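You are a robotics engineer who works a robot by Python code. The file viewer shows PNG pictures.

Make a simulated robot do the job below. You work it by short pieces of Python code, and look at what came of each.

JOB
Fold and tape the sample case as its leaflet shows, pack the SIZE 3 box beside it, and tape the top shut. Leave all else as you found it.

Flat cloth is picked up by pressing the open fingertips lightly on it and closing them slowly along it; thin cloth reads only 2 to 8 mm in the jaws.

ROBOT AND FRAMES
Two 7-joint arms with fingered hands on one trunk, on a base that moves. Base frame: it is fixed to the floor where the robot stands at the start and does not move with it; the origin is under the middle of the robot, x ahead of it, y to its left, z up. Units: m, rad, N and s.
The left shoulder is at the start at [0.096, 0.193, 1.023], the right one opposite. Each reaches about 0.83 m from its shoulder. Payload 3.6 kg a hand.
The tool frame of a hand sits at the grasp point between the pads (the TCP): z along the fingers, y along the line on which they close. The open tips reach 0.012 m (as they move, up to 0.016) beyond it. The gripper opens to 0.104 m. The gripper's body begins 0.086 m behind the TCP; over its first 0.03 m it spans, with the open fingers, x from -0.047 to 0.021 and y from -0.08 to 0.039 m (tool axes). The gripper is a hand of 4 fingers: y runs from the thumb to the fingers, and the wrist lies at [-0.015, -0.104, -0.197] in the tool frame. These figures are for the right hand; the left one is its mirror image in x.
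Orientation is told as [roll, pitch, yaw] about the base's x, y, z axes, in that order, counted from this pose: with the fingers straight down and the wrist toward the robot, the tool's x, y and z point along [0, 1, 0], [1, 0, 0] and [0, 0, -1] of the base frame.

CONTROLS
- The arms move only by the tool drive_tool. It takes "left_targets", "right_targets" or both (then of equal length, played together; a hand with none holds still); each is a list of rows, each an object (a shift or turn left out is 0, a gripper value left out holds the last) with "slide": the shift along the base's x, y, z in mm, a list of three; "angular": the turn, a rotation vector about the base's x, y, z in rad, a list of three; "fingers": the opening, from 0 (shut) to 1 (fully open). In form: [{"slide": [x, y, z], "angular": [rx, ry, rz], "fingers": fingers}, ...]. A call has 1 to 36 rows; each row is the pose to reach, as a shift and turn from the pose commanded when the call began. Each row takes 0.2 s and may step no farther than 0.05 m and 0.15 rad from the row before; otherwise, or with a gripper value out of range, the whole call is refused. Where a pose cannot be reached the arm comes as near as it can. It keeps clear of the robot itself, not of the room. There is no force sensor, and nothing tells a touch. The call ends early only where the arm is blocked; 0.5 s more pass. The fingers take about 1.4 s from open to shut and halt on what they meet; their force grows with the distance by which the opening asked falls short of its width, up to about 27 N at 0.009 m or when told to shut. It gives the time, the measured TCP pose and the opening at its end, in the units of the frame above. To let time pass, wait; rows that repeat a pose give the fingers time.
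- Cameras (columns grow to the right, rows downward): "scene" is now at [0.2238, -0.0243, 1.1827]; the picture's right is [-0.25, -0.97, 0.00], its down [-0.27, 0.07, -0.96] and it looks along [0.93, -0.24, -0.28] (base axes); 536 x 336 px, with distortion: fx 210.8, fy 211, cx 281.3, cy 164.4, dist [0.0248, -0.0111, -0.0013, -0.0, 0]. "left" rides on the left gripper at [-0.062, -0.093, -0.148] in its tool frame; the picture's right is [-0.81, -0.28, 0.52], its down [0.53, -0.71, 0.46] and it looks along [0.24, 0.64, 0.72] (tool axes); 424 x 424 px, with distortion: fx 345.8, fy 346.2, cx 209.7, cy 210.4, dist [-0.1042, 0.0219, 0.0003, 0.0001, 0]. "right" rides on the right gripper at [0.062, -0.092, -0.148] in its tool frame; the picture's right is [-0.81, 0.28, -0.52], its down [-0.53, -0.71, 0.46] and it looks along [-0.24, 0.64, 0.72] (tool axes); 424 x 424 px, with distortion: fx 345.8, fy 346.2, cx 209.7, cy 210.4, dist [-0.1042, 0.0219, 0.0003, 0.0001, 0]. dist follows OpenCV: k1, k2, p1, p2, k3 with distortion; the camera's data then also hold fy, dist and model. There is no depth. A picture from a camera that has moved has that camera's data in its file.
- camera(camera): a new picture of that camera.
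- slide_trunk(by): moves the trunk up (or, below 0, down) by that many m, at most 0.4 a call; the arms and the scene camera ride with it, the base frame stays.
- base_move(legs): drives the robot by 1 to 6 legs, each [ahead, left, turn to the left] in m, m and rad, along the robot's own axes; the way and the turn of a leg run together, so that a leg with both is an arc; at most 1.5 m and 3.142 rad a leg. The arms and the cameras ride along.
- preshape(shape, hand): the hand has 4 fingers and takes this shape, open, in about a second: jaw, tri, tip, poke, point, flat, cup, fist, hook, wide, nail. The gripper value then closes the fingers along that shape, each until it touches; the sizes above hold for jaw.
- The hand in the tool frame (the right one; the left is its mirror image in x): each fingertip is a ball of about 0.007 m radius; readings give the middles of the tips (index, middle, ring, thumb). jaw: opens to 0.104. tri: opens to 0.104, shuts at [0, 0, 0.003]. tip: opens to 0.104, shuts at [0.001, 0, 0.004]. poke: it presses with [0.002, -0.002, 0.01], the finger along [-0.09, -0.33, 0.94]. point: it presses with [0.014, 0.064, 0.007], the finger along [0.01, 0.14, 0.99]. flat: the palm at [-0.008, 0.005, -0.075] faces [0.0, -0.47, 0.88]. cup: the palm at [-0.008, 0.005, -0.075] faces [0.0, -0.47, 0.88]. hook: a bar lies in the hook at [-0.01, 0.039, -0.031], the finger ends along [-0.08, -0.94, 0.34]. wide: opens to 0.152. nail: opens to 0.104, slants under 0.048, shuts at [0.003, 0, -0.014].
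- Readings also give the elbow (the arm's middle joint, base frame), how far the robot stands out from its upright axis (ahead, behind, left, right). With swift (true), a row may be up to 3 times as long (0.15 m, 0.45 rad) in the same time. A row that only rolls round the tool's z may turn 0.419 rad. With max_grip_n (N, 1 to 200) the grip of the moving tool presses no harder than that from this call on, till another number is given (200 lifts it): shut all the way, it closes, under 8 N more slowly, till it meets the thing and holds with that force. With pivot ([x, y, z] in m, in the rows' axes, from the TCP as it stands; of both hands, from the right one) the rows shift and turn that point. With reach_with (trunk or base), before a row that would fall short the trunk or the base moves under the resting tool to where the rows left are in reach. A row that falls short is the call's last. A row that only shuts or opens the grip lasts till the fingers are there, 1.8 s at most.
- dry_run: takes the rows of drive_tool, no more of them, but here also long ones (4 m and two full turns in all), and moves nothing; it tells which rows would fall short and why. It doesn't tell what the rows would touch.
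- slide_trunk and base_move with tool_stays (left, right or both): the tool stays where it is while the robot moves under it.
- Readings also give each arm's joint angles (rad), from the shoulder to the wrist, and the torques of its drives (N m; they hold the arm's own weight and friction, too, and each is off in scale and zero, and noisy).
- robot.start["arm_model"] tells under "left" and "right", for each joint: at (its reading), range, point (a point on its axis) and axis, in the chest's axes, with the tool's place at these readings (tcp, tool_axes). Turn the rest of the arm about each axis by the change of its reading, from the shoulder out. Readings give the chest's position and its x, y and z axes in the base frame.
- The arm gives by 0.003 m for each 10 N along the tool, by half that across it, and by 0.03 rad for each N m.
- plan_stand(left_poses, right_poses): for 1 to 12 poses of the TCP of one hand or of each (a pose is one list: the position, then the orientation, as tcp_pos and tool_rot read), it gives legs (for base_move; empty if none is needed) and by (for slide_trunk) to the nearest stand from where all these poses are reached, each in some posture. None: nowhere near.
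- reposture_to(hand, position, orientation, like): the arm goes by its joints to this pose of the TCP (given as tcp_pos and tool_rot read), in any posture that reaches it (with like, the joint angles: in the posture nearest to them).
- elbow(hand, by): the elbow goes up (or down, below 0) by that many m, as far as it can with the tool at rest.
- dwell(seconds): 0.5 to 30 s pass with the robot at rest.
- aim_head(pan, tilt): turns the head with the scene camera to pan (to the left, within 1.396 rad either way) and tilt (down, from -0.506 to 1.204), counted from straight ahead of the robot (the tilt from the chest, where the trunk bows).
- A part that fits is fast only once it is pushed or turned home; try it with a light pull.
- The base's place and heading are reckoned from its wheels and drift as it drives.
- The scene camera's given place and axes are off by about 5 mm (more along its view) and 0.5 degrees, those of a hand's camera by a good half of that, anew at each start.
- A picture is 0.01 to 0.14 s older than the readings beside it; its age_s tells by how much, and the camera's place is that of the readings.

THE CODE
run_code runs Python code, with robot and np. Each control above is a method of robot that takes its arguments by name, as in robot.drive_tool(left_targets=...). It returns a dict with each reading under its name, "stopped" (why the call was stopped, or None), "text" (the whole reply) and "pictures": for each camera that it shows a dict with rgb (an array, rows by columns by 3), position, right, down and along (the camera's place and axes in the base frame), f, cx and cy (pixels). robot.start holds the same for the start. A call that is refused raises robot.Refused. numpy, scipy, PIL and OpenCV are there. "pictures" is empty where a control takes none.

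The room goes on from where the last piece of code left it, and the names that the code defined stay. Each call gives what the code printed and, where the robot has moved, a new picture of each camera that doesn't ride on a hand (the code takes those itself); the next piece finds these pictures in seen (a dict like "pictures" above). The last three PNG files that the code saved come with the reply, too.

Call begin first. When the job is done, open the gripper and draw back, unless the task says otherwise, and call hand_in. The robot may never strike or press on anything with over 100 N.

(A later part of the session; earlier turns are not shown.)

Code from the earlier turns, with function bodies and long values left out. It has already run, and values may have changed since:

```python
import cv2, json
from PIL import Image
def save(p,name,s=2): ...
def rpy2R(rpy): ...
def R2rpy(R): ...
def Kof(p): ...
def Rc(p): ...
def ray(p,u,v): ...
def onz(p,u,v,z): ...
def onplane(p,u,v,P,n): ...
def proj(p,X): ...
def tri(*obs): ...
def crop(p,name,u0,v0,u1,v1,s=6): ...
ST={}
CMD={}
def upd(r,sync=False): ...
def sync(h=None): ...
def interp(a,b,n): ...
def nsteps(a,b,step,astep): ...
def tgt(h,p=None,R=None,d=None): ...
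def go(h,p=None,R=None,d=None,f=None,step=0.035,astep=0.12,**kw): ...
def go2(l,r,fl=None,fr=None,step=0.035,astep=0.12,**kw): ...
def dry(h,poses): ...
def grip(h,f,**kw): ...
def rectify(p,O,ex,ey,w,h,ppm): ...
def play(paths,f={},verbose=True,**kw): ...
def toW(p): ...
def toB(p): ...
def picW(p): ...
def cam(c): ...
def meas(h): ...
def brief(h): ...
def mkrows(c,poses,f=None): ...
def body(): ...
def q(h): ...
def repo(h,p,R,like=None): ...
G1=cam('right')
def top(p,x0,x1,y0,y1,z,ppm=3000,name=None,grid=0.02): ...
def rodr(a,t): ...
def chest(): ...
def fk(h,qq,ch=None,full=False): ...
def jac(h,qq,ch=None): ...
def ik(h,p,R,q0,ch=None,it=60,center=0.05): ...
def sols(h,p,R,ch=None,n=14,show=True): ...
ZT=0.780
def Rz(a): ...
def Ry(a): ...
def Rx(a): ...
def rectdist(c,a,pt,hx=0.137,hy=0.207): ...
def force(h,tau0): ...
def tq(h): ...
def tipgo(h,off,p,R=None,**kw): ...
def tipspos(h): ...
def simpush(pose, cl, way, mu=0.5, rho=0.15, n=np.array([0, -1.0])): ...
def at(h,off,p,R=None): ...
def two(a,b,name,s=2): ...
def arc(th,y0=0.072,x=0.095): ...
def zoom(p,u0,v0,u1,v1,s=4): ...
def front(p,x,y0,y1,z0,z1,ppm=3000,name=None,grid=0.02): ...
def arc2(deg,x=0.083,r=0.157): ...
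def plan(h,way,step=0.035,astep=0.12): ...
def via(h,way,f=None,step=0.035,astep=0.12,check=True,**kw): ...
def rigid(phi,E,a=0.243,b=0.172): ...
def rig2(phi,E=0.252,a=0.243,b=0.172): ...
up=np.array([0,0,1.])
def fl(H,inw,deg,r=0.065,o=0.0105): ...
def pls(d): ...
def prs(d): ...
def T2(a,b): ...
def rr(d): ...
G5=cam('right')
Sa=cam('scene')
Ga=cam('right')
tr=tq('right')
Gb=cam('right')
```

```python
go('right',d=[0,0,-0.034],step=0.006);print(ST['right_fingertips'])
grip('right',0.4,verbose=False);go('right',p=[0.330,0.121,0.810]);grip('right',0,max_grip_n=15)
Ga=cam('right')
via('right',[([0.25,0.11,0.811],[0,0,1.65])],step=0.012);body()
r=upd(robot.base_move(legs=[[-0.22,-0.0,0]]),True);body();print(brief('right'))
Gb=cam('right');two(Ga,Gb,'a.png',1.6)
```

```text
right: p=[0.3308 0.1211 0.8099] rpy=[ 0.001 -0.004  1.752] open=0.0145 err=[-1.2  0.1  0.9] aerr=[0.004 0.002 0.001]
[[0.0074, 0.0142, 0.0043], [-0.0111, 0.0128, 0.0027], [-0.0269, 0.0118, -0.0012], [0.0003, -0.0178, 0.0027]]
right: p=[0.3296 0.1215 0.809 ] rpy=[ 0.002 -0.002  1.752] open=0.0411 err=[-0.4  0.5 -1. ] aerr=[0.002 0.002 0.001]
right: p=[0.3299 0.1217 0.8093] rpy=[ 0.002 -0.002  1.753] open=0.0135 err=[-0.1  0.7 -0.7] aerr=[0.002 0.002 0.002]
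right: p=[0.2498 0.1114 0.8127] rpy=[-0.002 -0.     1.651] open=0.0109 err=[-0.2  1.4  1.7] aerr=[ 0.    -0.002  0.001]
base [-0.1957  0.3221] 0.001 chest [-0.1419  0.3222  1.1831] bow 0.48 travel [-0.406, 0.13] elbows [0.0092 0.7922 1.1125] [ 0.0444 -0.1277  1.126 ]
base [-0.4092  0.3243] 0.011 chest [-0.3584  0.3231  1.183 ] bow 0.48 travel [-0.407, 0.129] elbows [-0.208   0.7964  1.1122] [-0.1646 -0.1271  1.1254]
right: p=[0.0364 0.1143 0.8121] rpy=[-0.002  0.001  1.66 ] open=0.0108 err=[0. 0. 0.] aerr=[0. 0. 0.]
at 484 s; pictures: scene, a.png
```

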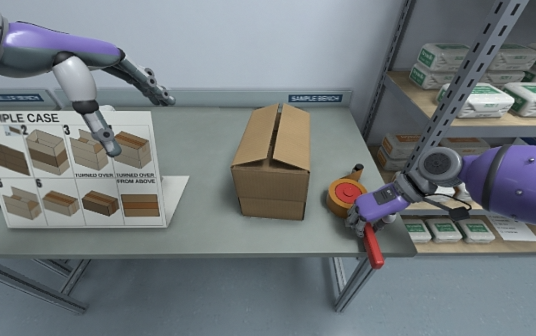

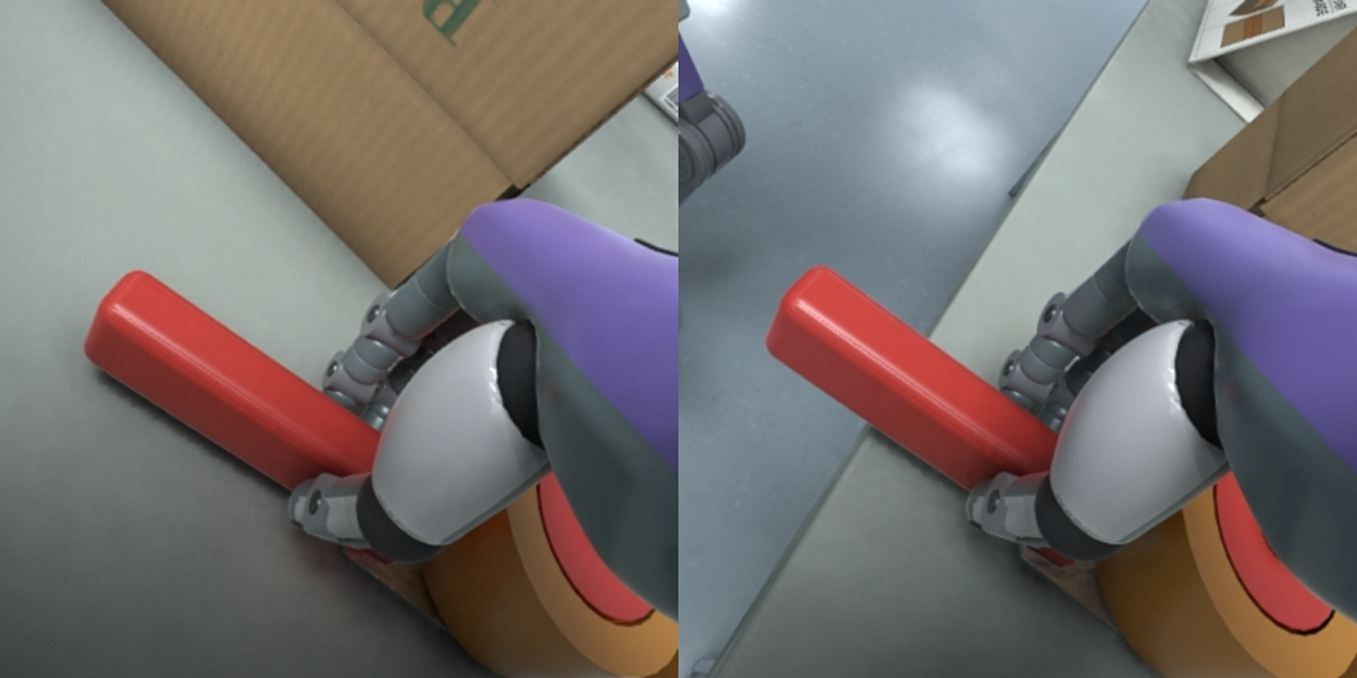

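```python
via('right',[([-0.022,0.11,0.811],[0,0,1.60])],step=0.01)
grip('right',0.5)
go('right',d=[0,0,0.09]);body()
Ga=cam('right');Sa=cam('scene')
Image.fromarray(np.hstack([top(Ga,-0.14,0.22,0.03,0.23,0.823),top(Sa,-0.14,0.22,0.03,0.23,0.823),top(Ga,-0.14,0.22,0.03,0.23,0.78)])).save('a.png')
```

```text
right: p=[-0.0216  0.1098  0.8106] rpy=[-0.001 -0.002  1.6  ] open=0.0108 err=[ 0.4 -0.2 -0.4] aerr=[ 0.002 -0.001 -0.   ]
right: p=[-0.0216  0.1099  0.8108] rpy=[ 0.001 -0.002  1.6  ] open=0.0519 err=[ 0.4 -0.1 -0.2] aerr=[0.002 0.001 0.   ]
right: p=[-0.0225  0.1112  0.9   ] rpy=[ 0.001 -0.002  1.6  ] open=0.052 err=[-0.5  1.2 -1. ] aerr=[0.002 0.001 0.   ]
base [-0.4097  0.3244] 0.011 chest [-0.3581  0.3231  1.1829] bow 0.48 travel [-0.407, 0.129] elbows [-0.209   0.7943  1.1163] [-0.2291 -0.1627  1.1618]
at 492 s; pictures: scene, a.png
```

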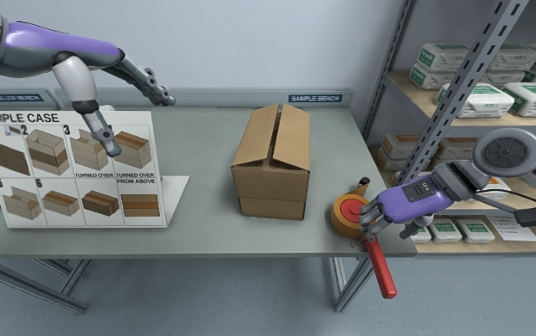

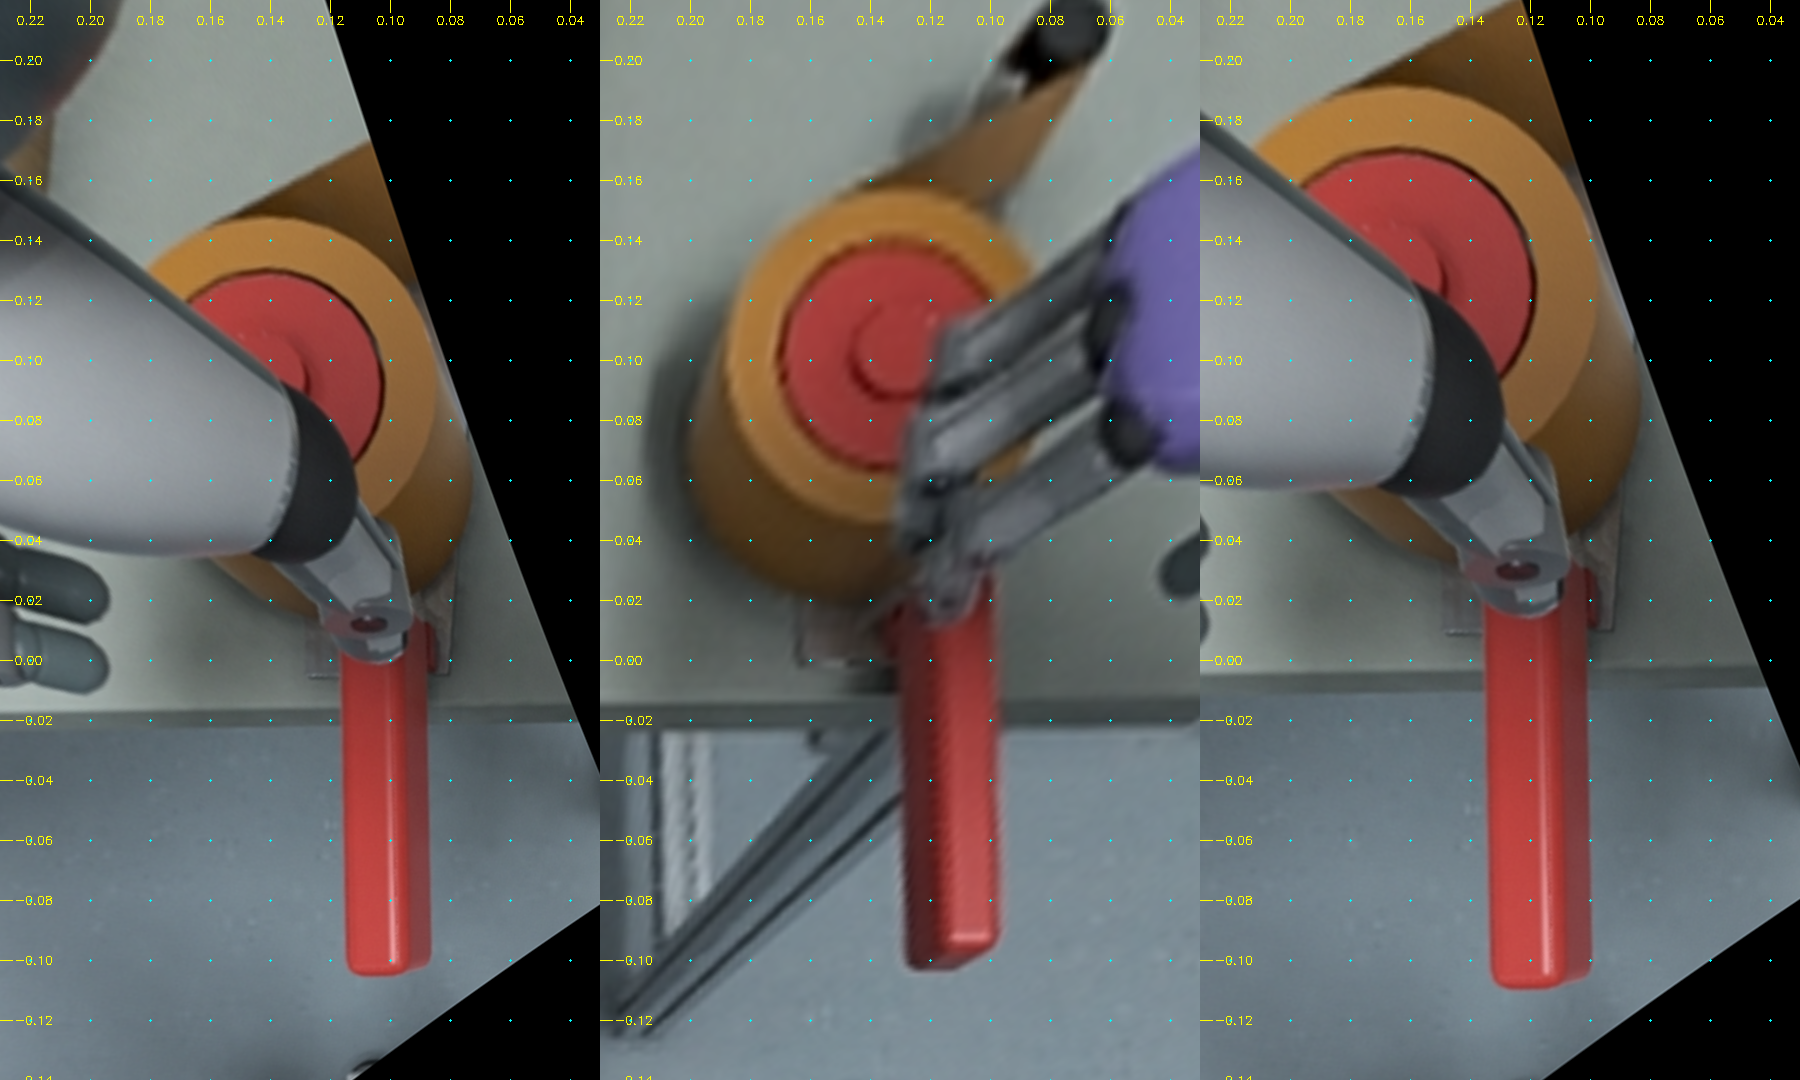

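```python
P0=np.array([-0.008,0.005,-0.075]);A_=np.array([0,0.883,0.47]);N_=np.array([0,-0.47,0.883])
def palm(v): v=np.array(v)-P0;return np.array([v[...,0]-0.008,v@A_,v@N_]).T.round(4)
upd(robot.preshape(shape='hook',hand='right'))
Rh=rpy2R([0,-0.49,1.585])
HP=P0+np.array([0.008,0,0])+0.03*A_   # palm point over the handle's middle line
a=at('right',HP,[-0.047,0.105,0.93],Rh)
via('right',[a]);body();q('right')
ims=[]
for f in[1,0.75,0.5,0.25,0]:
    grip('right',f,verbose=False);print(f,ST['right_opening'],palm(ST['right_fingertips']).tolist())
    ims.append(cam('right')['rgb'])
grip('right',1,verbose=False)
Image.fromarray(np.hstack([cv2.resize(i[100:360,120:380],None,fx=1.4,fy=1.4) for i in ims])).save('a.png')
```

```text
right: p=[-0.047   0.1065  0.8615] rpy=[ 0.001 -0.491  1.584] open=0.04 err=[0.  0.6 0.1] aerr=[ 0.001  0.001 -0.001]
base [-0.4097  0.3243] 0.011 chest [-0.3582  0.3229  1.1829] bow 0.48 travel [-0.407, 0.129] elbows [-0.209   0.7943  1.1163] [-0.2599 -0.1697  1.1349]
right [1.639, 1.389, -1.721, 1.806, 2.724, -0.96, -1.923] [7.85, 4.48, 5.92, 1.53, 0.57, -0.11, 0.07]
1 0.04 [[0.0084, 0.053, 0.0377], [-0.0109, 0.0587, 0.0426], [-0.0277, 0.0509, 0.0394], [0.0497, 0.0529, 0.0085]]
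0.75 0.0297 [[0.0074, 0.0368, 0.0375], [-0.0099, 0.0417, 0.0423], [-0.0279, 0.0354, 0.0399], [0.0477, 0.0548, 0.0082]]
0.5 0.021 [[0.0074, 0.0268, 0.0346], [-0.0095, 0.0301, 0.0378], [-0.0264, 0.0237, 0.0356], [0.0428, 0.0571, 0.0066]]
0.25 0.0101 [[0.0063, 0.0155, 0.0281], [-0.0095, 0.0184, 0.0307], [-0.028, 0.0118, 0.0269], [0.0496, 0.0532, 0.0088]]
0 0.0017 [[0.0069, 0.0101, 0.0187], [-0.0103, 0.0102, 0.02], [-0.0272, 0.007, 0.0197], [0.0392, 0.057, 0.0049]]
at 509 s; pictures: scene, a.png
```

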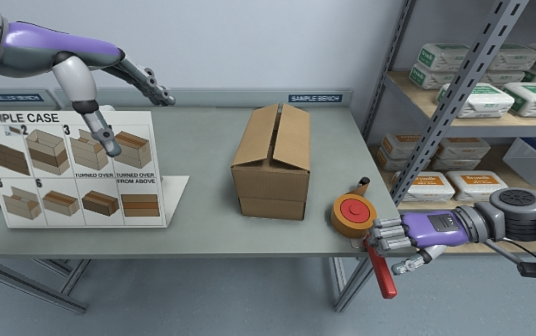

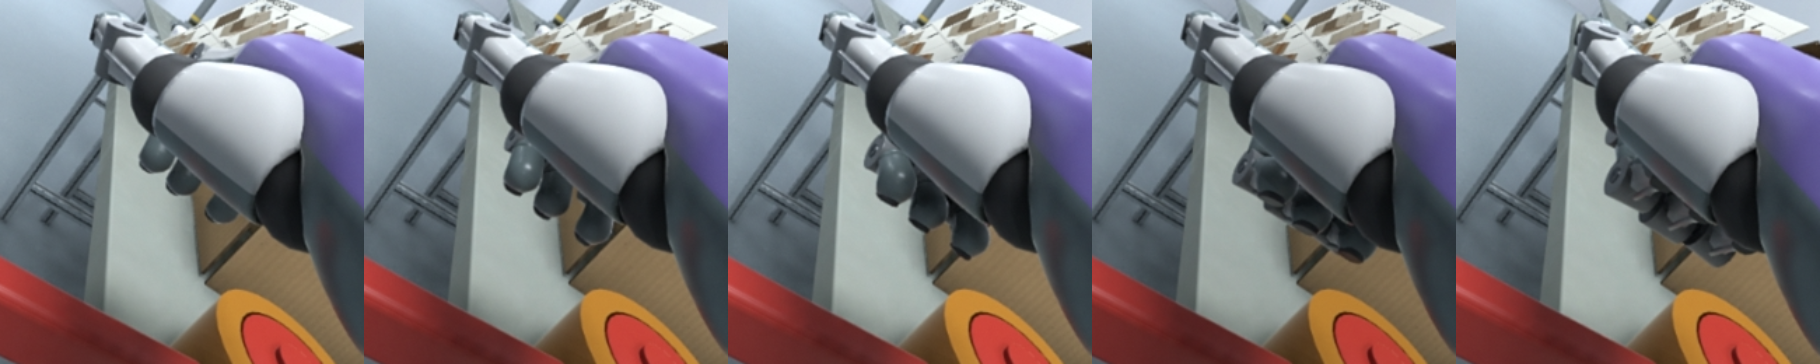

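```python
HP=P0+np.array([0.008,0,0])+0.027*A_
tipgo('right',HP,[-0.048,0.105,0.86]);tr=tq('right');Sa=cam('scene')
for z in[0.84,0.832,0.827,0.823]:
    tipgo('right',HP,[-0.048,0.105,z],step=0.01);print(force('right',tr),palm(ST['right_fingertips']).tolist())
Sb=cam('scene');Ga=cam('right')
Image.fromarray(np.hstack([zoom(Sa,320,160,460,310,4),zoom(Sb,320,160,460,310,4),cv2.resize(Ga['rgb'],(600,600))])).save('a.png')
```

```text
right: p=[-0.0488  0.1071  0.7916] rpy=[ 0.004 -0.49   1.581] open=0.0399 err=[-0.8 -1.8  0.2] aerr=[-0.     0.004 -0.002]
right: p=[-0.0483  0.108   0.7727] rpy=[ 0.006 -0.49   1.581] open=0.0399 err=[-0.3 -0.9  1.3] aerr=[-0.     0.005 -0.001]
[0.3863 0.8862 2.0739] [[0.0078, 0.0524, 0.0385], [-0.0099, 0.0598, 0.0423], [-0.0276, 0.0513, 0.0404], [0.0499, 0.0542, 0.0092]]
right: p=[-0.0504  0.1078  0.7648] rpy=[ 0.006 -0.49   1.581] open=0.0399 err=[-2.3 -1.1  1.4] aerr=[-0.     0.005 -0.001]
[-1.2011  0.3697  2.7623] [[0.0078, 0.0524, 0.0385], [-0.0099, 0.0598, 0.0423], [-0.0276, 0.0513, 0.0404], [0.0511, 0.0543, 0.0084]]
right: p=[-0.05    0.1099  0.7601] rpy=[ 0.006 -0.49   1.581] open=0.0399 err=[-1.9  1.   1.7] aerr=[-0.     0.005 -0.001]
[-1.2499  1.4272  1.5115] [[0.0078, 0.0524, 0.0385], [-0.0099, 0.0598, 0.0423], [-0.0276, 0.0513, 0.0404], [0.0492, 0.0531, 0.0101]]
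right: p=[-0.0496  0.1081  0.7568] rpy=[ 0.004 -0.49   1.581] open=0.0399 err=[-1.6 -0.7  2.4] aerr=[-0.     0.004 -0.002]
[-1.2244  1.1847  1.8441] [[0.0078, 0.0524, 0.0385], [-0.0099, 0.0598, 0.0423], [-0.0276, 0.0513, 0.0404], [0.0496, 0.0541, 0.0089]]
at 517 s; pictures: scene, a.png
```

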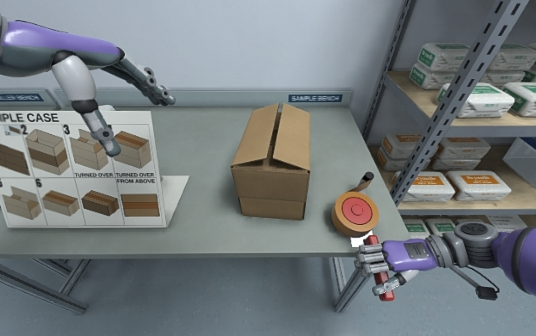

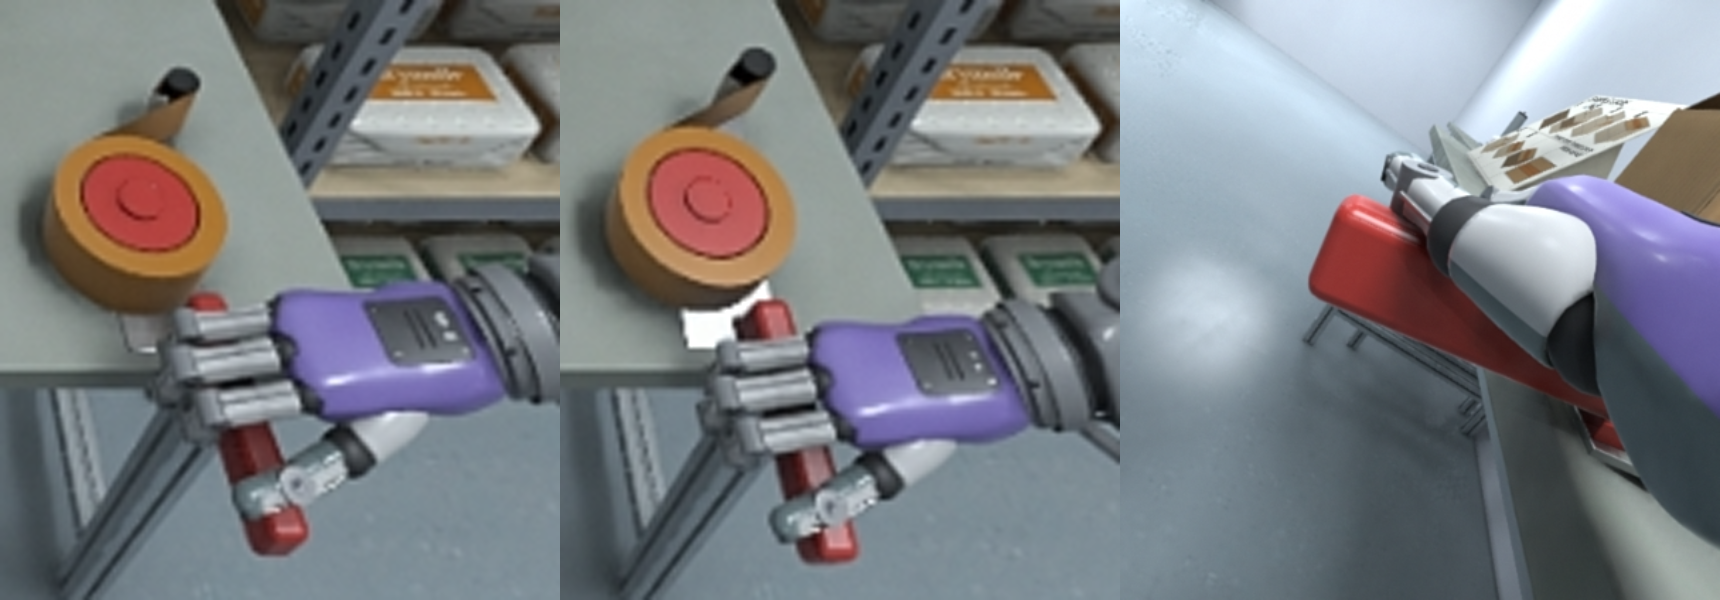

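```python
go('right',d=[0,-0.005,0],step=0.005)
grip('right',0,max_grip_n=200);print(palm(ST['right_fingertips']).tolist())
Sa=cam('scene');Ga=cam('right')
go('right',d=[0,0,0.035],step=0.006);print(force('right',tr),palm(ST['right_fingertips']).tolist())
Sb=cam('scene');Gb=cam('right')
Image.fromarray(np.hstack([zoom(Sa,320,150,460,310,4),zoom(Sb,320,150,460,310,4)])).save('a.png');two(Ga,Gb,'b.png',1.4)
```

```text
right: p=[-0.049   0.1037  0.7563] rpy=[ 0.004 -0.488  1.58 ] open=0.0399 err=[-1.  -0.2  1.9] aerr=[-0.002  0.004 -0.003]
right: p=[-0.0502  0.1039  0.7562] rpy=[ 0.007 -0.486  1.582] open=0.0313 err=[-2.1 -0.   1.8] aerr=[-0.004  0.006  0.   ]
[[0.0072, 0.0417, 0.0391], [-0.0102, 0.0354, 0.0405], [-0.0286, 0.0452, 0.0411], [0.0492, 0.0541, 0.0086]]
right: p=[-0.0478  0.1031  0.7895] rpy=[ 0.004 -0.489  1.583] open=0.0092 err=[ 0.3 -0.8  0.1] aerr=[-0.001  0.004 -0.   ]
[ 0.4852  2.6045 -1.4614] [[0.0075, 0.0138, 0.028], [-0.0099, 0.0117, 0.0323], [-0.027, 0.0112, 0.0313], [0.0405, 0.0577, 0.0056]]
at 525 s; pictures: scene, a.png, b.png
```

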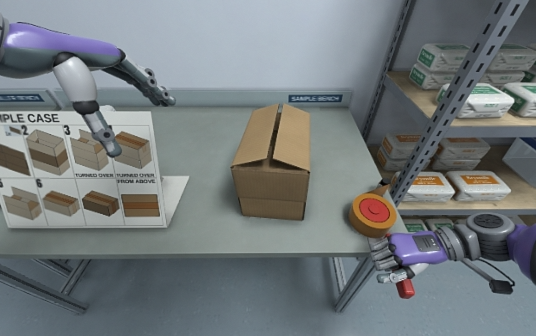

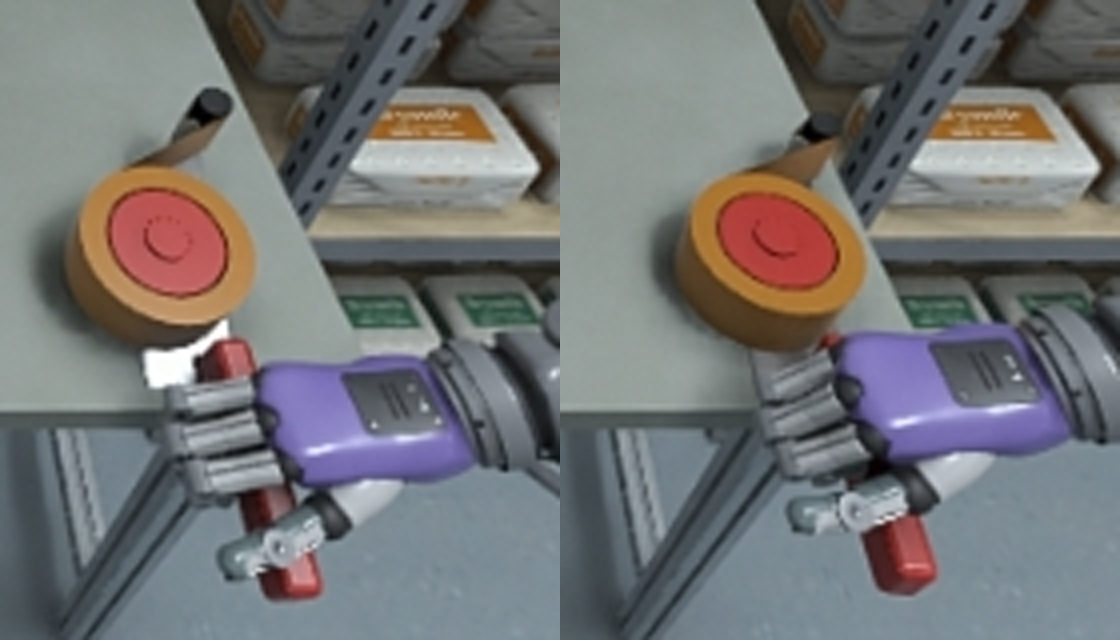

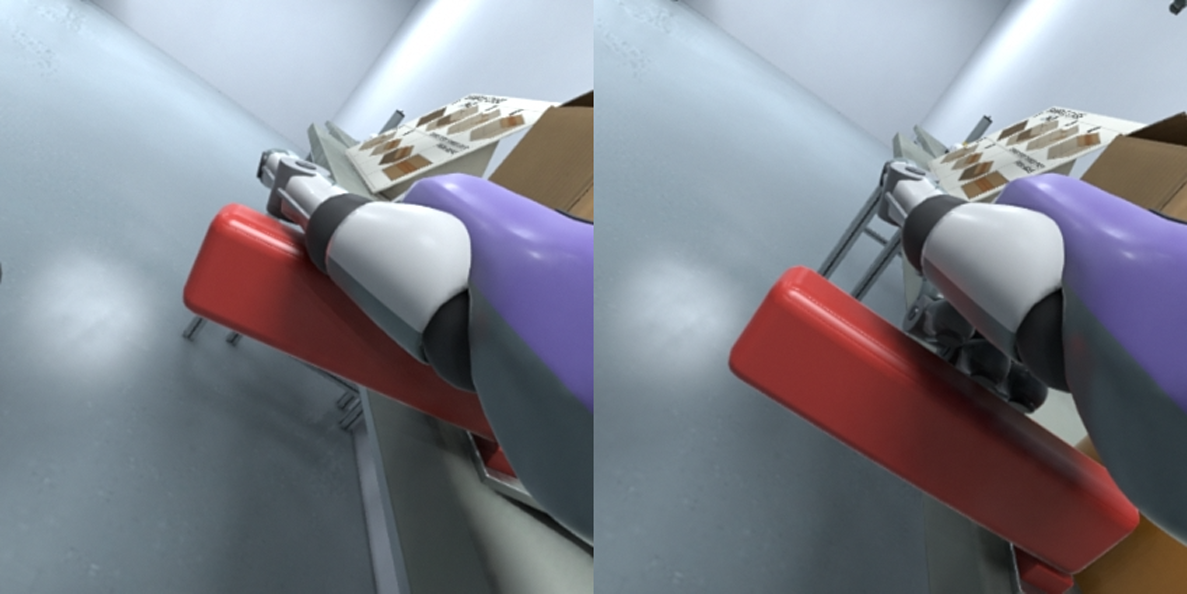

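```python
go('right',d=[0,0,0.08],step=0.015)
via('right',[([0.02,0.07,0.94],[0,0,1.57])]);body();q('right')
upd(robot.preshape(shape='wide',hand='right'))
Ga=cam('right');Sa=cam('scene')
Image.fromarray(np.hstack([top(Ga,-0.14,0.22,-0.01,0.21,0.833),top(Sa,-0.14,0.22,-0.01,0.21,0.833)])).save('a.png')
```

```text
right: p=[-0.0491  0.1032  0.8701] rpy=[ 0.003 -0.489  1.583] open=0.0 err=[-1.  -0.7  0.7] aerr=[-0.001  0.003 -0.001]
right: p=[0.0204 0.0694 0.9392] rpy=[0.003 0.    1.57 ] open=0.0 err=[ 0.4 -0.6 -0.8] aerr=[0.    0.003 0.   ]
base [-0.4097  0.3244] 0.011 chest [-0.3577  0.3222  1.1832] bow 0.48 travel [-0.407, 0.129] elbows [-0.2089  0.7964  1.1161] [-0.226  -0.1598  1.1426]
right [1.662, 1.283, -1.223, 1.84, 2.033, -1.255, -1.117] [9.25, 3.67, 6.96, 0.52, 0.53, 0.39, 0.02]
at 534 s; pictures: scene, a.png
```

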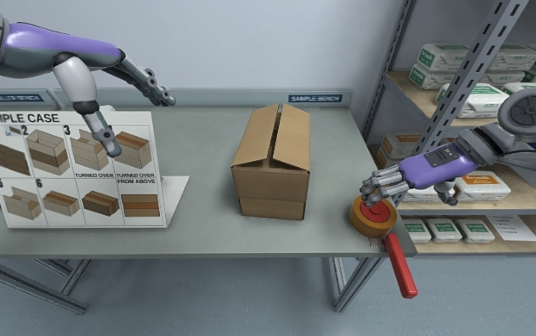

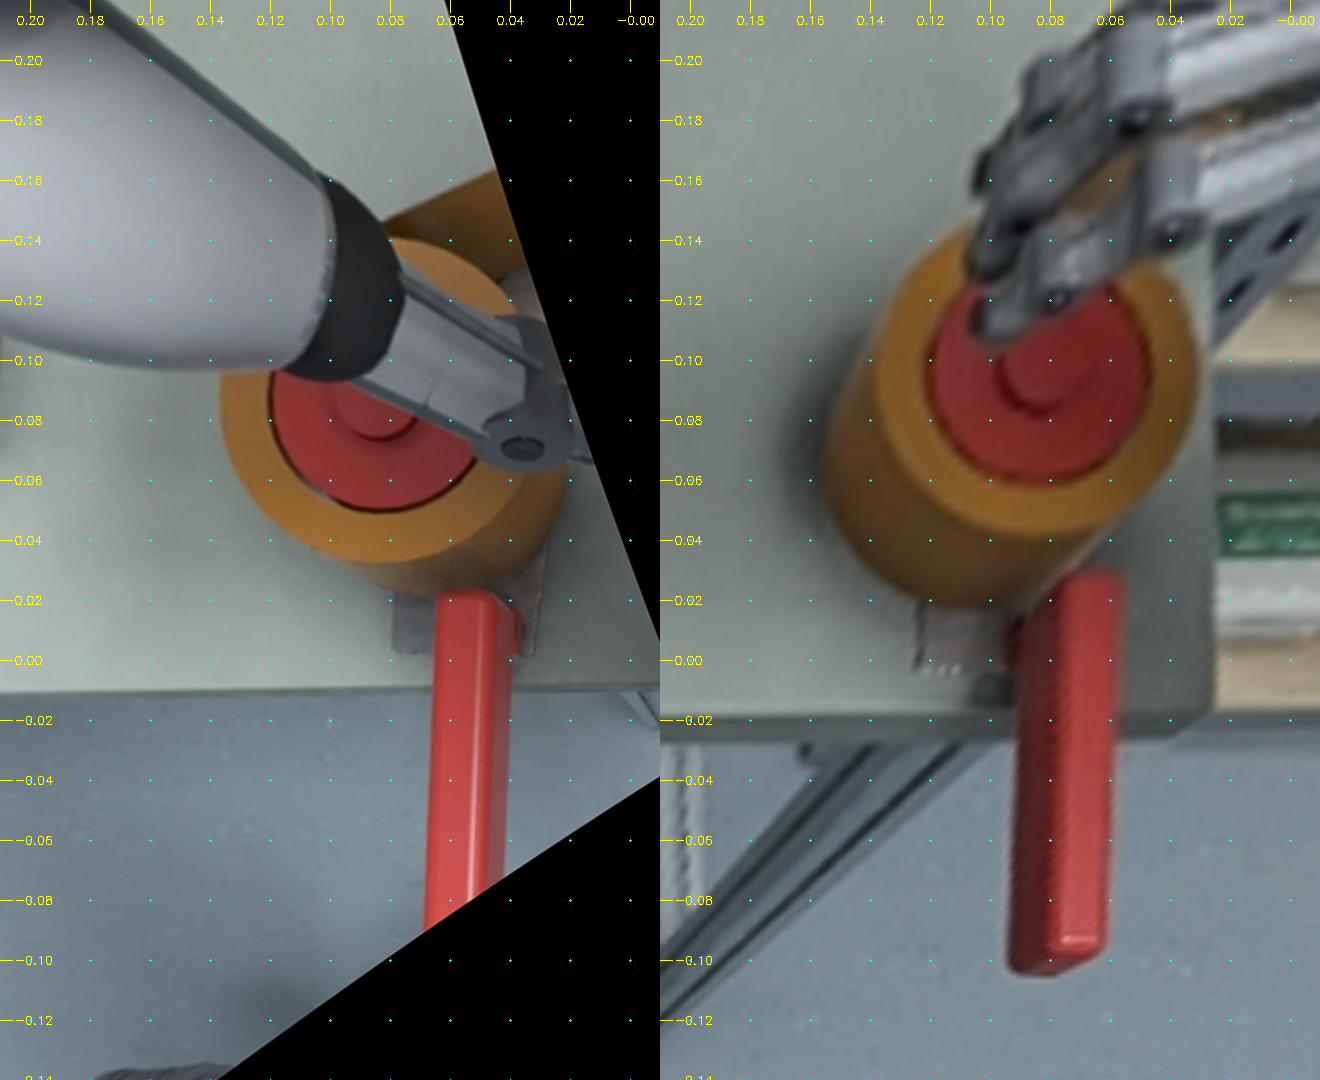

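```python
Rg=rpy2R([0,0,1.38]);pg=np.array([0.087,0.083,0.812])+0.0055*Rg[:,0]
via('right',[(pg+[0,0,0.06],Rg)],f=0.95);print(ST['right_fingertips'])
go('right',p=pg,step=0.012);print(tipspos('right'))
Ga=cam('right')
grip('right',0,max_grip_n=200);print(ST['right_fingertips'])
Gb=cam('right');Sa=cam('scene');tr=tq('right');GP0=meas('right')
go('right',d=[0,0,0.04],step=0.008);print(ST['right_fingertips'],force('right',tr))
Gc=cam('right');Sb=cam('scene')
Image.fromarray(np.hstack([zoom(Sa,320,150,460,310,4),zoom(Sb,320,150,460,310,4)])).save('a.png');two(Gb,Gc,'b.png',1.4)
```

```text
right: p=[0.081  0.0832 0.8714] rpy=[ 0.001 -0.003  1.381] open=0.1446 err=[-0.6 -0.8 -0.6] aerr=[0.003 0.    0.001]
[[0.0061, 0.0768, -0.011], [-0.0109, 0.0803, -0.0095], [-0.0275, 0.0802, -0.0123], [-0.0004, -0.0801, -0.0106]]
right: p=[0.0818 0.0848 0.8113] rpy=[ 0.002 -0.004  1.381] open=0.1447 err=[ 0.2  0.7 -0.7] aerr=[0.004 0.001 0.001]
[[0.0903 0.1613 0.8226]
 [0.1077 0.1615 0.8211]
 [0.1239 0.1583 0.8239]
 [0.0671 0.006  0.8216]]
right: p=[0.0813 0.0854 0.8121] rpy=[ 0.001 -0.004  1.383] open=0.1227 err=[-0.3  1.4  0.1] aerr=[0.004 0.    0.003]
[[0.0061, 0.0628, 0.0009], [-0.0111, 0.0566, 0.0036], [-0.0276, 0.0527, 0.0], [0.0, -0.0792, -0.0098]]
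right: p=[0.0824 0.0825 0.8525] rpy=[-0.002 -0.002  1.378] open=0.0996 err=[ 0.8 -1.5  0.5] aerr=[ 0.002 -0.002 -0.002]
[[0.006, 0.0559, 0.0026], [-0.0107, 0.054, 0.0049], [-0.0265, 0.0488, 0.0013], [0.0037, -0.0664, -0.0012]] [-0.6487 -2.303  -4.6822]
at 546 s; pictures: scene, a.png, b.png
```

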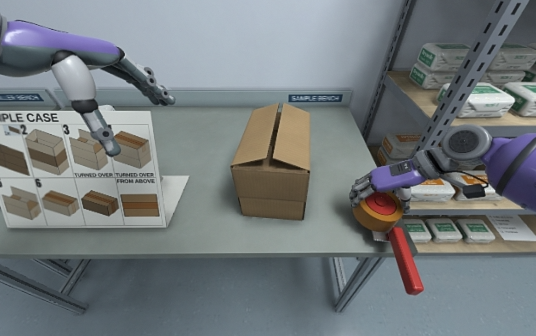

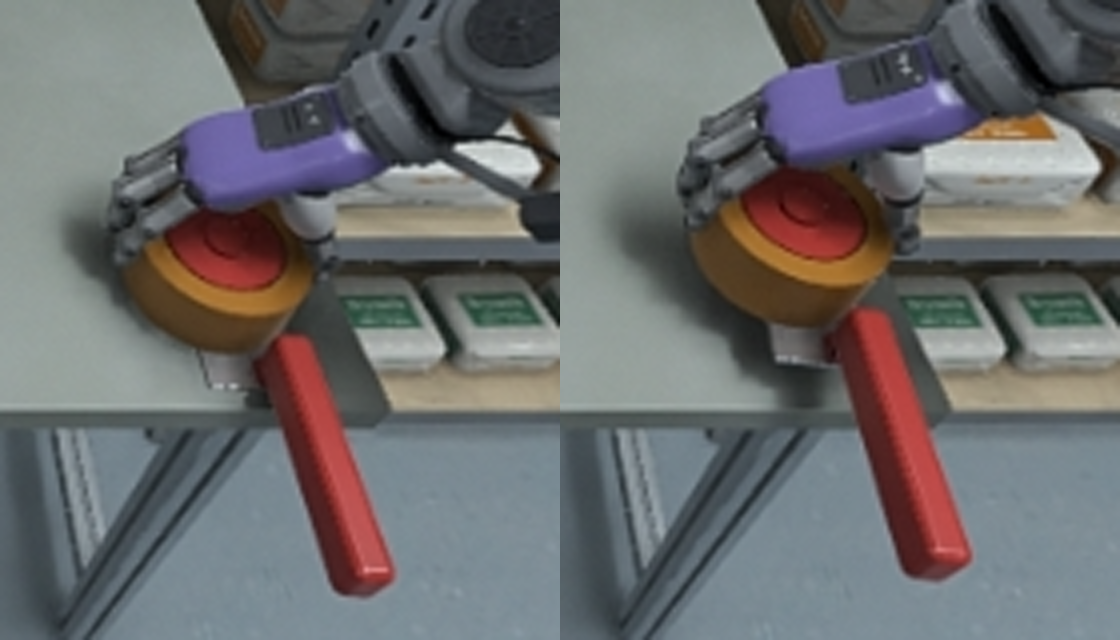

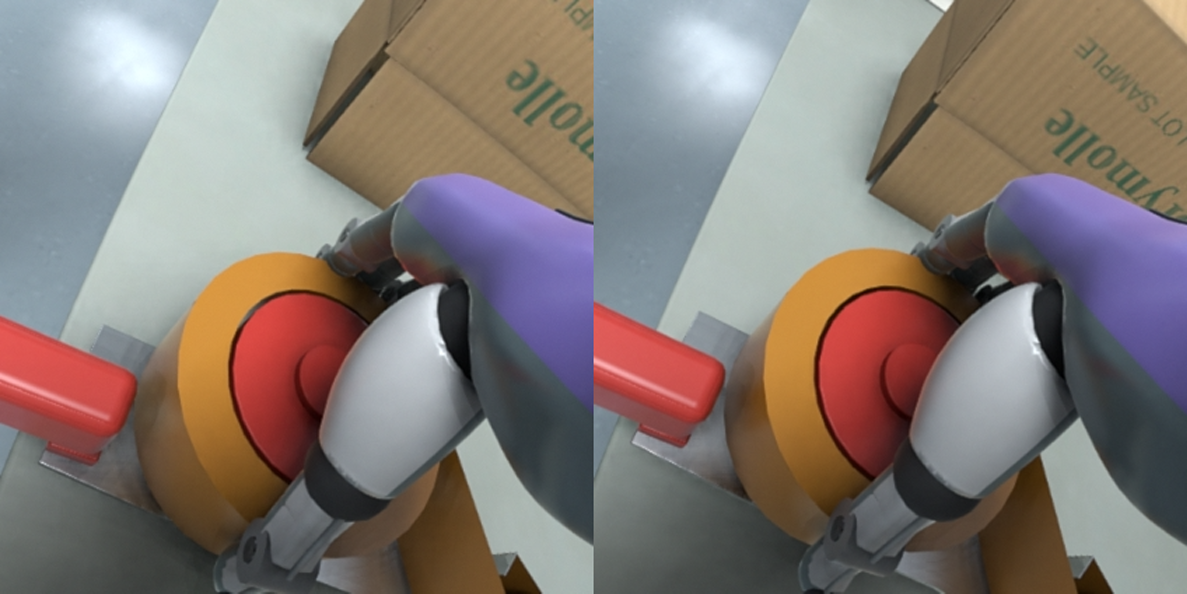

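```python
go('right',d=[0,0.01,0.09],step=0.02);print(ST['right_fingertips'])
Rgun0=Rz(-0.04);rollc=np.array([0.087,0.083,0.809])-0.005*GP0[1][:,1]
GR=GP0[1].T@Rgun0                      # gun axes in the tool frame
GO=GP0[1].T@(rollc+Rgun0@[0.1067,-0.0594,0]-GP0[0])   # roller centre in the tool frame
print(GR,GO)
BX=dict(c=np.array([0.209,0.336,0.978]),yaw=-0.09)
def gunR(tau,yaw=None):
    yaw=BX['yaw'] if yaw is None else yaw
    e=Rz(yaw)[:,0];t=np.radians(tau);u=np.sin(t)*e-np.cos(t)*up;v=np.cos(t)*e+np.sin(t)*up
    return np.array([u,v,np.cross(u,v)]).T
def gp(s,z,tau,lat=0.):
    e=Rz(BX['yaw']);R=gunR(tau)@GR.T;p=BX['c']+s*e[:,0]+lat*e[:,1]+z*up
    return p-R@GO,R
def chestat(bx,by,like=None):
    cp,cR=like or chest();b=ST['robot x, y, heading'];bw=toW([b[0],b[1],0]);return cp+np.array([bx-bw[0],by-bw[1],0]),cR
for (s,z,tau,bx) in[(0.16,-0.05,-25,-0.24),(0.14,0.012,-10,-0.24),(0.05,0.012,0,-0.24),(0.05,0.012,0,-0.42),(-0.12,0.012,40,-0.44),(-0.14,-0.05,65,-0.44)]:
    print(s,z,tau,bx);sols('right',*gp(s,z,tau),ch=chestat(bx,0.32),n=8)
```

```text
right: p=[0.0828 0.0944 0.942 ] rpy=[-0.002 -0.001  1.378] open=0.0994 err=[ 1.2  0.3 -0. ] aerr=[ 0.001 -0.002 -0.002]
[[0.0053, 0.054, 0.0027], [-0.0107, 0.054, 0.0049], [-0.0265, 0.0488, 0.0013], [0.0011, -0.0656, -0.0012]]
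[[-0.9891  0.1473  0.001 ]
 [ 0.1473  0.9891  0.004 ]
 [-0.0004  0.0041 -1.    ]] [-0.1203 -0.0494  0.0028]
0.16 -0.05 -25 -0.24
[ 1.62  0.5  -1.15  1.07 -1.14  0.52 -2.02] 0.9 elbow [0.1  0.   1.06]
[ 1.58  0.48 -1.07  1.07  1.92 -0.55  1.15] 0.88 elbow [0.1  0.01 1.05]
[ 1.35  0.24 -0.4   1.07  1.33 -0.9   1.17] 0.64 elbow [0.08 0.07 1.  ]
[ 1.33  0.18 -0.29  1.07 -1.9   0.96 -1.99] 0.59 elbow [0.08 0.08 0.99]
[ 1.31 -0.03  0.1   1.07  0.92 -1.17  1.02] 0.37 elbow [0.08 0.14 0.98]
[ 2.13  0.43 -2.25  1.07 -2.37 -0.41 -0.04] 0.32 elbow [0.13 0.02 1.18]
0.14 0.012 -10 -0.24
[ 1.76  0.7  -1.32  1.47 -1.35  0.24 -1.77] 1.04 elbow [ 0.08 -0.05  1.11]
[ 1.73  0.69 -1.28  1.47  1.74 -0.27  1.4 ] 1.04 elbow [ 0.08 -0.05  1.1 ]
[ 1.28  0.33 -0.4   1.47  1.22 -0.84  1.3 ] 0.74 elbow [0.06 0.04 0.98]
[ 1.25  0.24 -0.27  1.47 -2.    0.93 -1.9 ] 0.64 elbow [0.06 0.06 0.97]
[ 2.17  0.67 -1.97  1.47 -2.06 -0.15 -0.71] 0.59 elbow [ 0.09 -0.04  1.19]
[ 1.22  0.04 -0.03  1.47  0.98 -1.12  1.12] 0.44 elbow [0.06 0.12 0.96]
0.05 0.012 0 -0.24
[ 0.95  0.23 -0.19  1.99 -2.17  0.97 -1.82] 0.53 elbow [-0.01  0.06  0.91]
[ 1.2   0.7  -0.7   1.99 -2.21  0.51 -1.34] 0.53 elbow [ 0.01 -0.06  1.  ]
[ 1.39  0.83 -0.97  1.99  0.75 -0.35  2.13] 0.53 elbow [ 0.02 -0.08  1.05]
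[ 1.01  0.45 -0.38  1.99  0.99 -0.77  1.49] 0.53 elbow [0.   0.   0.94]
[ 0.93  0.09 -0.08  1.99  0.93 -1.1   1.21] 0.49 elbow [-0.01  0.1   0.91]
0.05 0.012 0 -0.42
[ 1.59  0.34 -0.76  1.   -1.33  0.54 -2.4 ] 0.61 elbow [-0.07  0.05  1.06]
[ 1.48  0.18 -0.37  1.    1.44 -0.74  0.77] 0.58 elbow [-0.07  0.09  1.03]
[ 1.47  0.14 -0.3   1.   -1.77  0.78 -2.39] 0.54 elbow [-0.07  0.09  1.03]
[ 2.14  0.42 -2.05  1.   -2.22 -0.4  -0.55] 0.52 elbow [-0.05  0.03  1.19]
[ 1.45 -0.01  0.01  1.    1.12 -0.94  0.68] 0.39 elbow [-0.08  0.13  1.02]
[ 2.3  -0.32  2.48  1.    2.52  1.21  2.75] 0.09 elbow [-0.05  0.21  1.22]
-0.12 0.012 40 -0.44
[ 1.05  0.68 -0.74  2.05 -0.16 -0.04  2.19] 0.46 elbow [-0.21 -0.05  0.97]
[ 1.    0.64 -0.67  2.05 -2.14  0.07 -2.14] 0.46 elbow [-0.22 -0.04  0.96]
[ 0.99  0.62 -0.65  2.05  1.13 -0.09  0.86] 0.46 elbow [-0.22 -0.04  0.95]
[ 0.75  0.07 -0.14  2.05  1.32 -0.72  0.3 ] 0.46 elbow [-0.26  0.11  0.88]
[ 1.75  0.9  -1.62  2.05 -1.35 -0.57 -2.58] 0.42 elbow [-0.16 -0.1   1.11]
[ 0.9   0.52 -0.51  2.05 -1.79  0.22 -2.58] 0.42 elbow [-0.23 -0.01  0.93]
-0.14 -0.05 65 -0.44
[ 1.12  0.81 -1.22  1.96 -2.29 -0.65 -2.44] 0.56 elbow [-0.22 -0.08  0.99]
[ 0.97  0.76 -1.03  1.96  0.64  0.56  0.87] 0.56 elbow [-0.24 -0.07  0.97]
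[ 0.47 -0.01 -0.09  1.96  1.95 -0.9  -0.8 ] 0.39 elbow [-0.34  0.13  0.86]
at 550 s; pictures: scene
```

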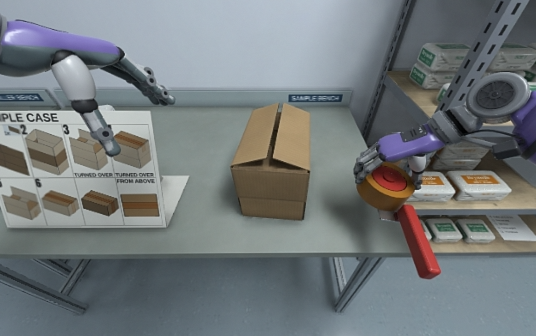

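```python
a=gp(-0.03,0.075,0)
via('right',[([0.10,0.12,1.10],CMD['right'][1]),([0.17,0.20,1.17],a[1]),a],astep=0.1);body();q('right');print(ST['right_fingertips'])
via('left',[([0.10,0.50,1.02],[-0.5,-0.2,-0.6])],f=0.5);body()
def gunpts(pose=None):
    p,R=pose or meas('right');Rg=R@GR;o=p+R@GO;return o,Rg
def drawgun(pic,s=3):
    o,Rg=gunpts();im=cv2.resize(pic['rgb'],None,fx=s,fy=s,interpolation=cv2.INTER_CUBIC)
    def poly(P,c):
        X=o+np.array(P)@Rg.T
        if ((X-pic['position'])@pic['along']).min()<0.02: return
        uv=(proj(pic,X)+0.5)*s-0.5;cv2.polylines(im,[np.round(uv*16).astype(np.int32)],False,c,1,cv2.LINE_AA,4)
    t=np.linspace(0,2*np.pi,40)
    for w in(-0.024,0.024):
        poly(np.c_[0.0115*np.cos(t),0.0115*np.sin(t),w+0*t],(0,255,0));poly(np.c_[-0.1067+0.054*np.cos(t),0.0594+0.054*np.sin(t),w+0*t],(0,255,255))
    poly([[-0.0112,0.0245,-0.024],[-0.0112,0.0245,0.024]],(255,0,255))
    for w in(-0.015,0.015): poly([[-0.165,0.0215,w],[-0.291,0.0215,w],[-0.291,0.0415,w],[-0.165,0.0415,w],[-0.165,0.0215,w]],(255,255,0))
    return im
upd(robot.aim_head(pan=0,tilt=0.5))
Sa=cam('scene');C1=cam('left');C3=cam('right')
Image.fromarray(drawgun(Sa,5)[100:1200,900:1900]).save('a.png');Image.fromarray(np.hstack([drawgun(C1,2),drawgun(C3,2)])).save('b.png')
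```

```text
right: p=[0.2463 0.3309 1.1633] rpy=[ 1.573  0.152 -0.096] open=0.0986 err=[ 1.2  1.3 -1.4] aerr=[ 0.002  0.004 -0.002]
base [-0.4097  0.3244] 0.011 chest [-0.357   0.3236  1.1838] bow 0.48 travel [-0.407, 0.129] elbows [-0.2082  0.7933  1.1141] [-0.0894 -0.0539  1.1993]
right [2.173, 0.733, -1.773, 1.597, 2.269, 0.044, 1.082] [19.27, -0.27, 9.9, -1.0, 0.03, 1.75, 0.12]
[[0.006, 0.0525, 0.0044], [-0.0116, 0.0519, 0.0052], [-0.0279, 0.047, 0.0009], [-0.0009, -0.0646, -0.0015]]
left: p=[0.0985 0.5009 1.0214] rpy=[-0.5   -0.197 -0.606] open=0.0559 err=[-1.5  0.9  1.4] aerr=[ 0.002  0.002 -0.006]
base [-0.4097  0.3244] 0.011 chest [-0.3568  0.3234  1.1838] bow 0.48 travel [-0.407, 0.129] elbows [-0.1952  0.7566  1.0314] [-0.089 -0.055  1.2  ]
at 562 s; pictures: scene, a.png, b.png
```

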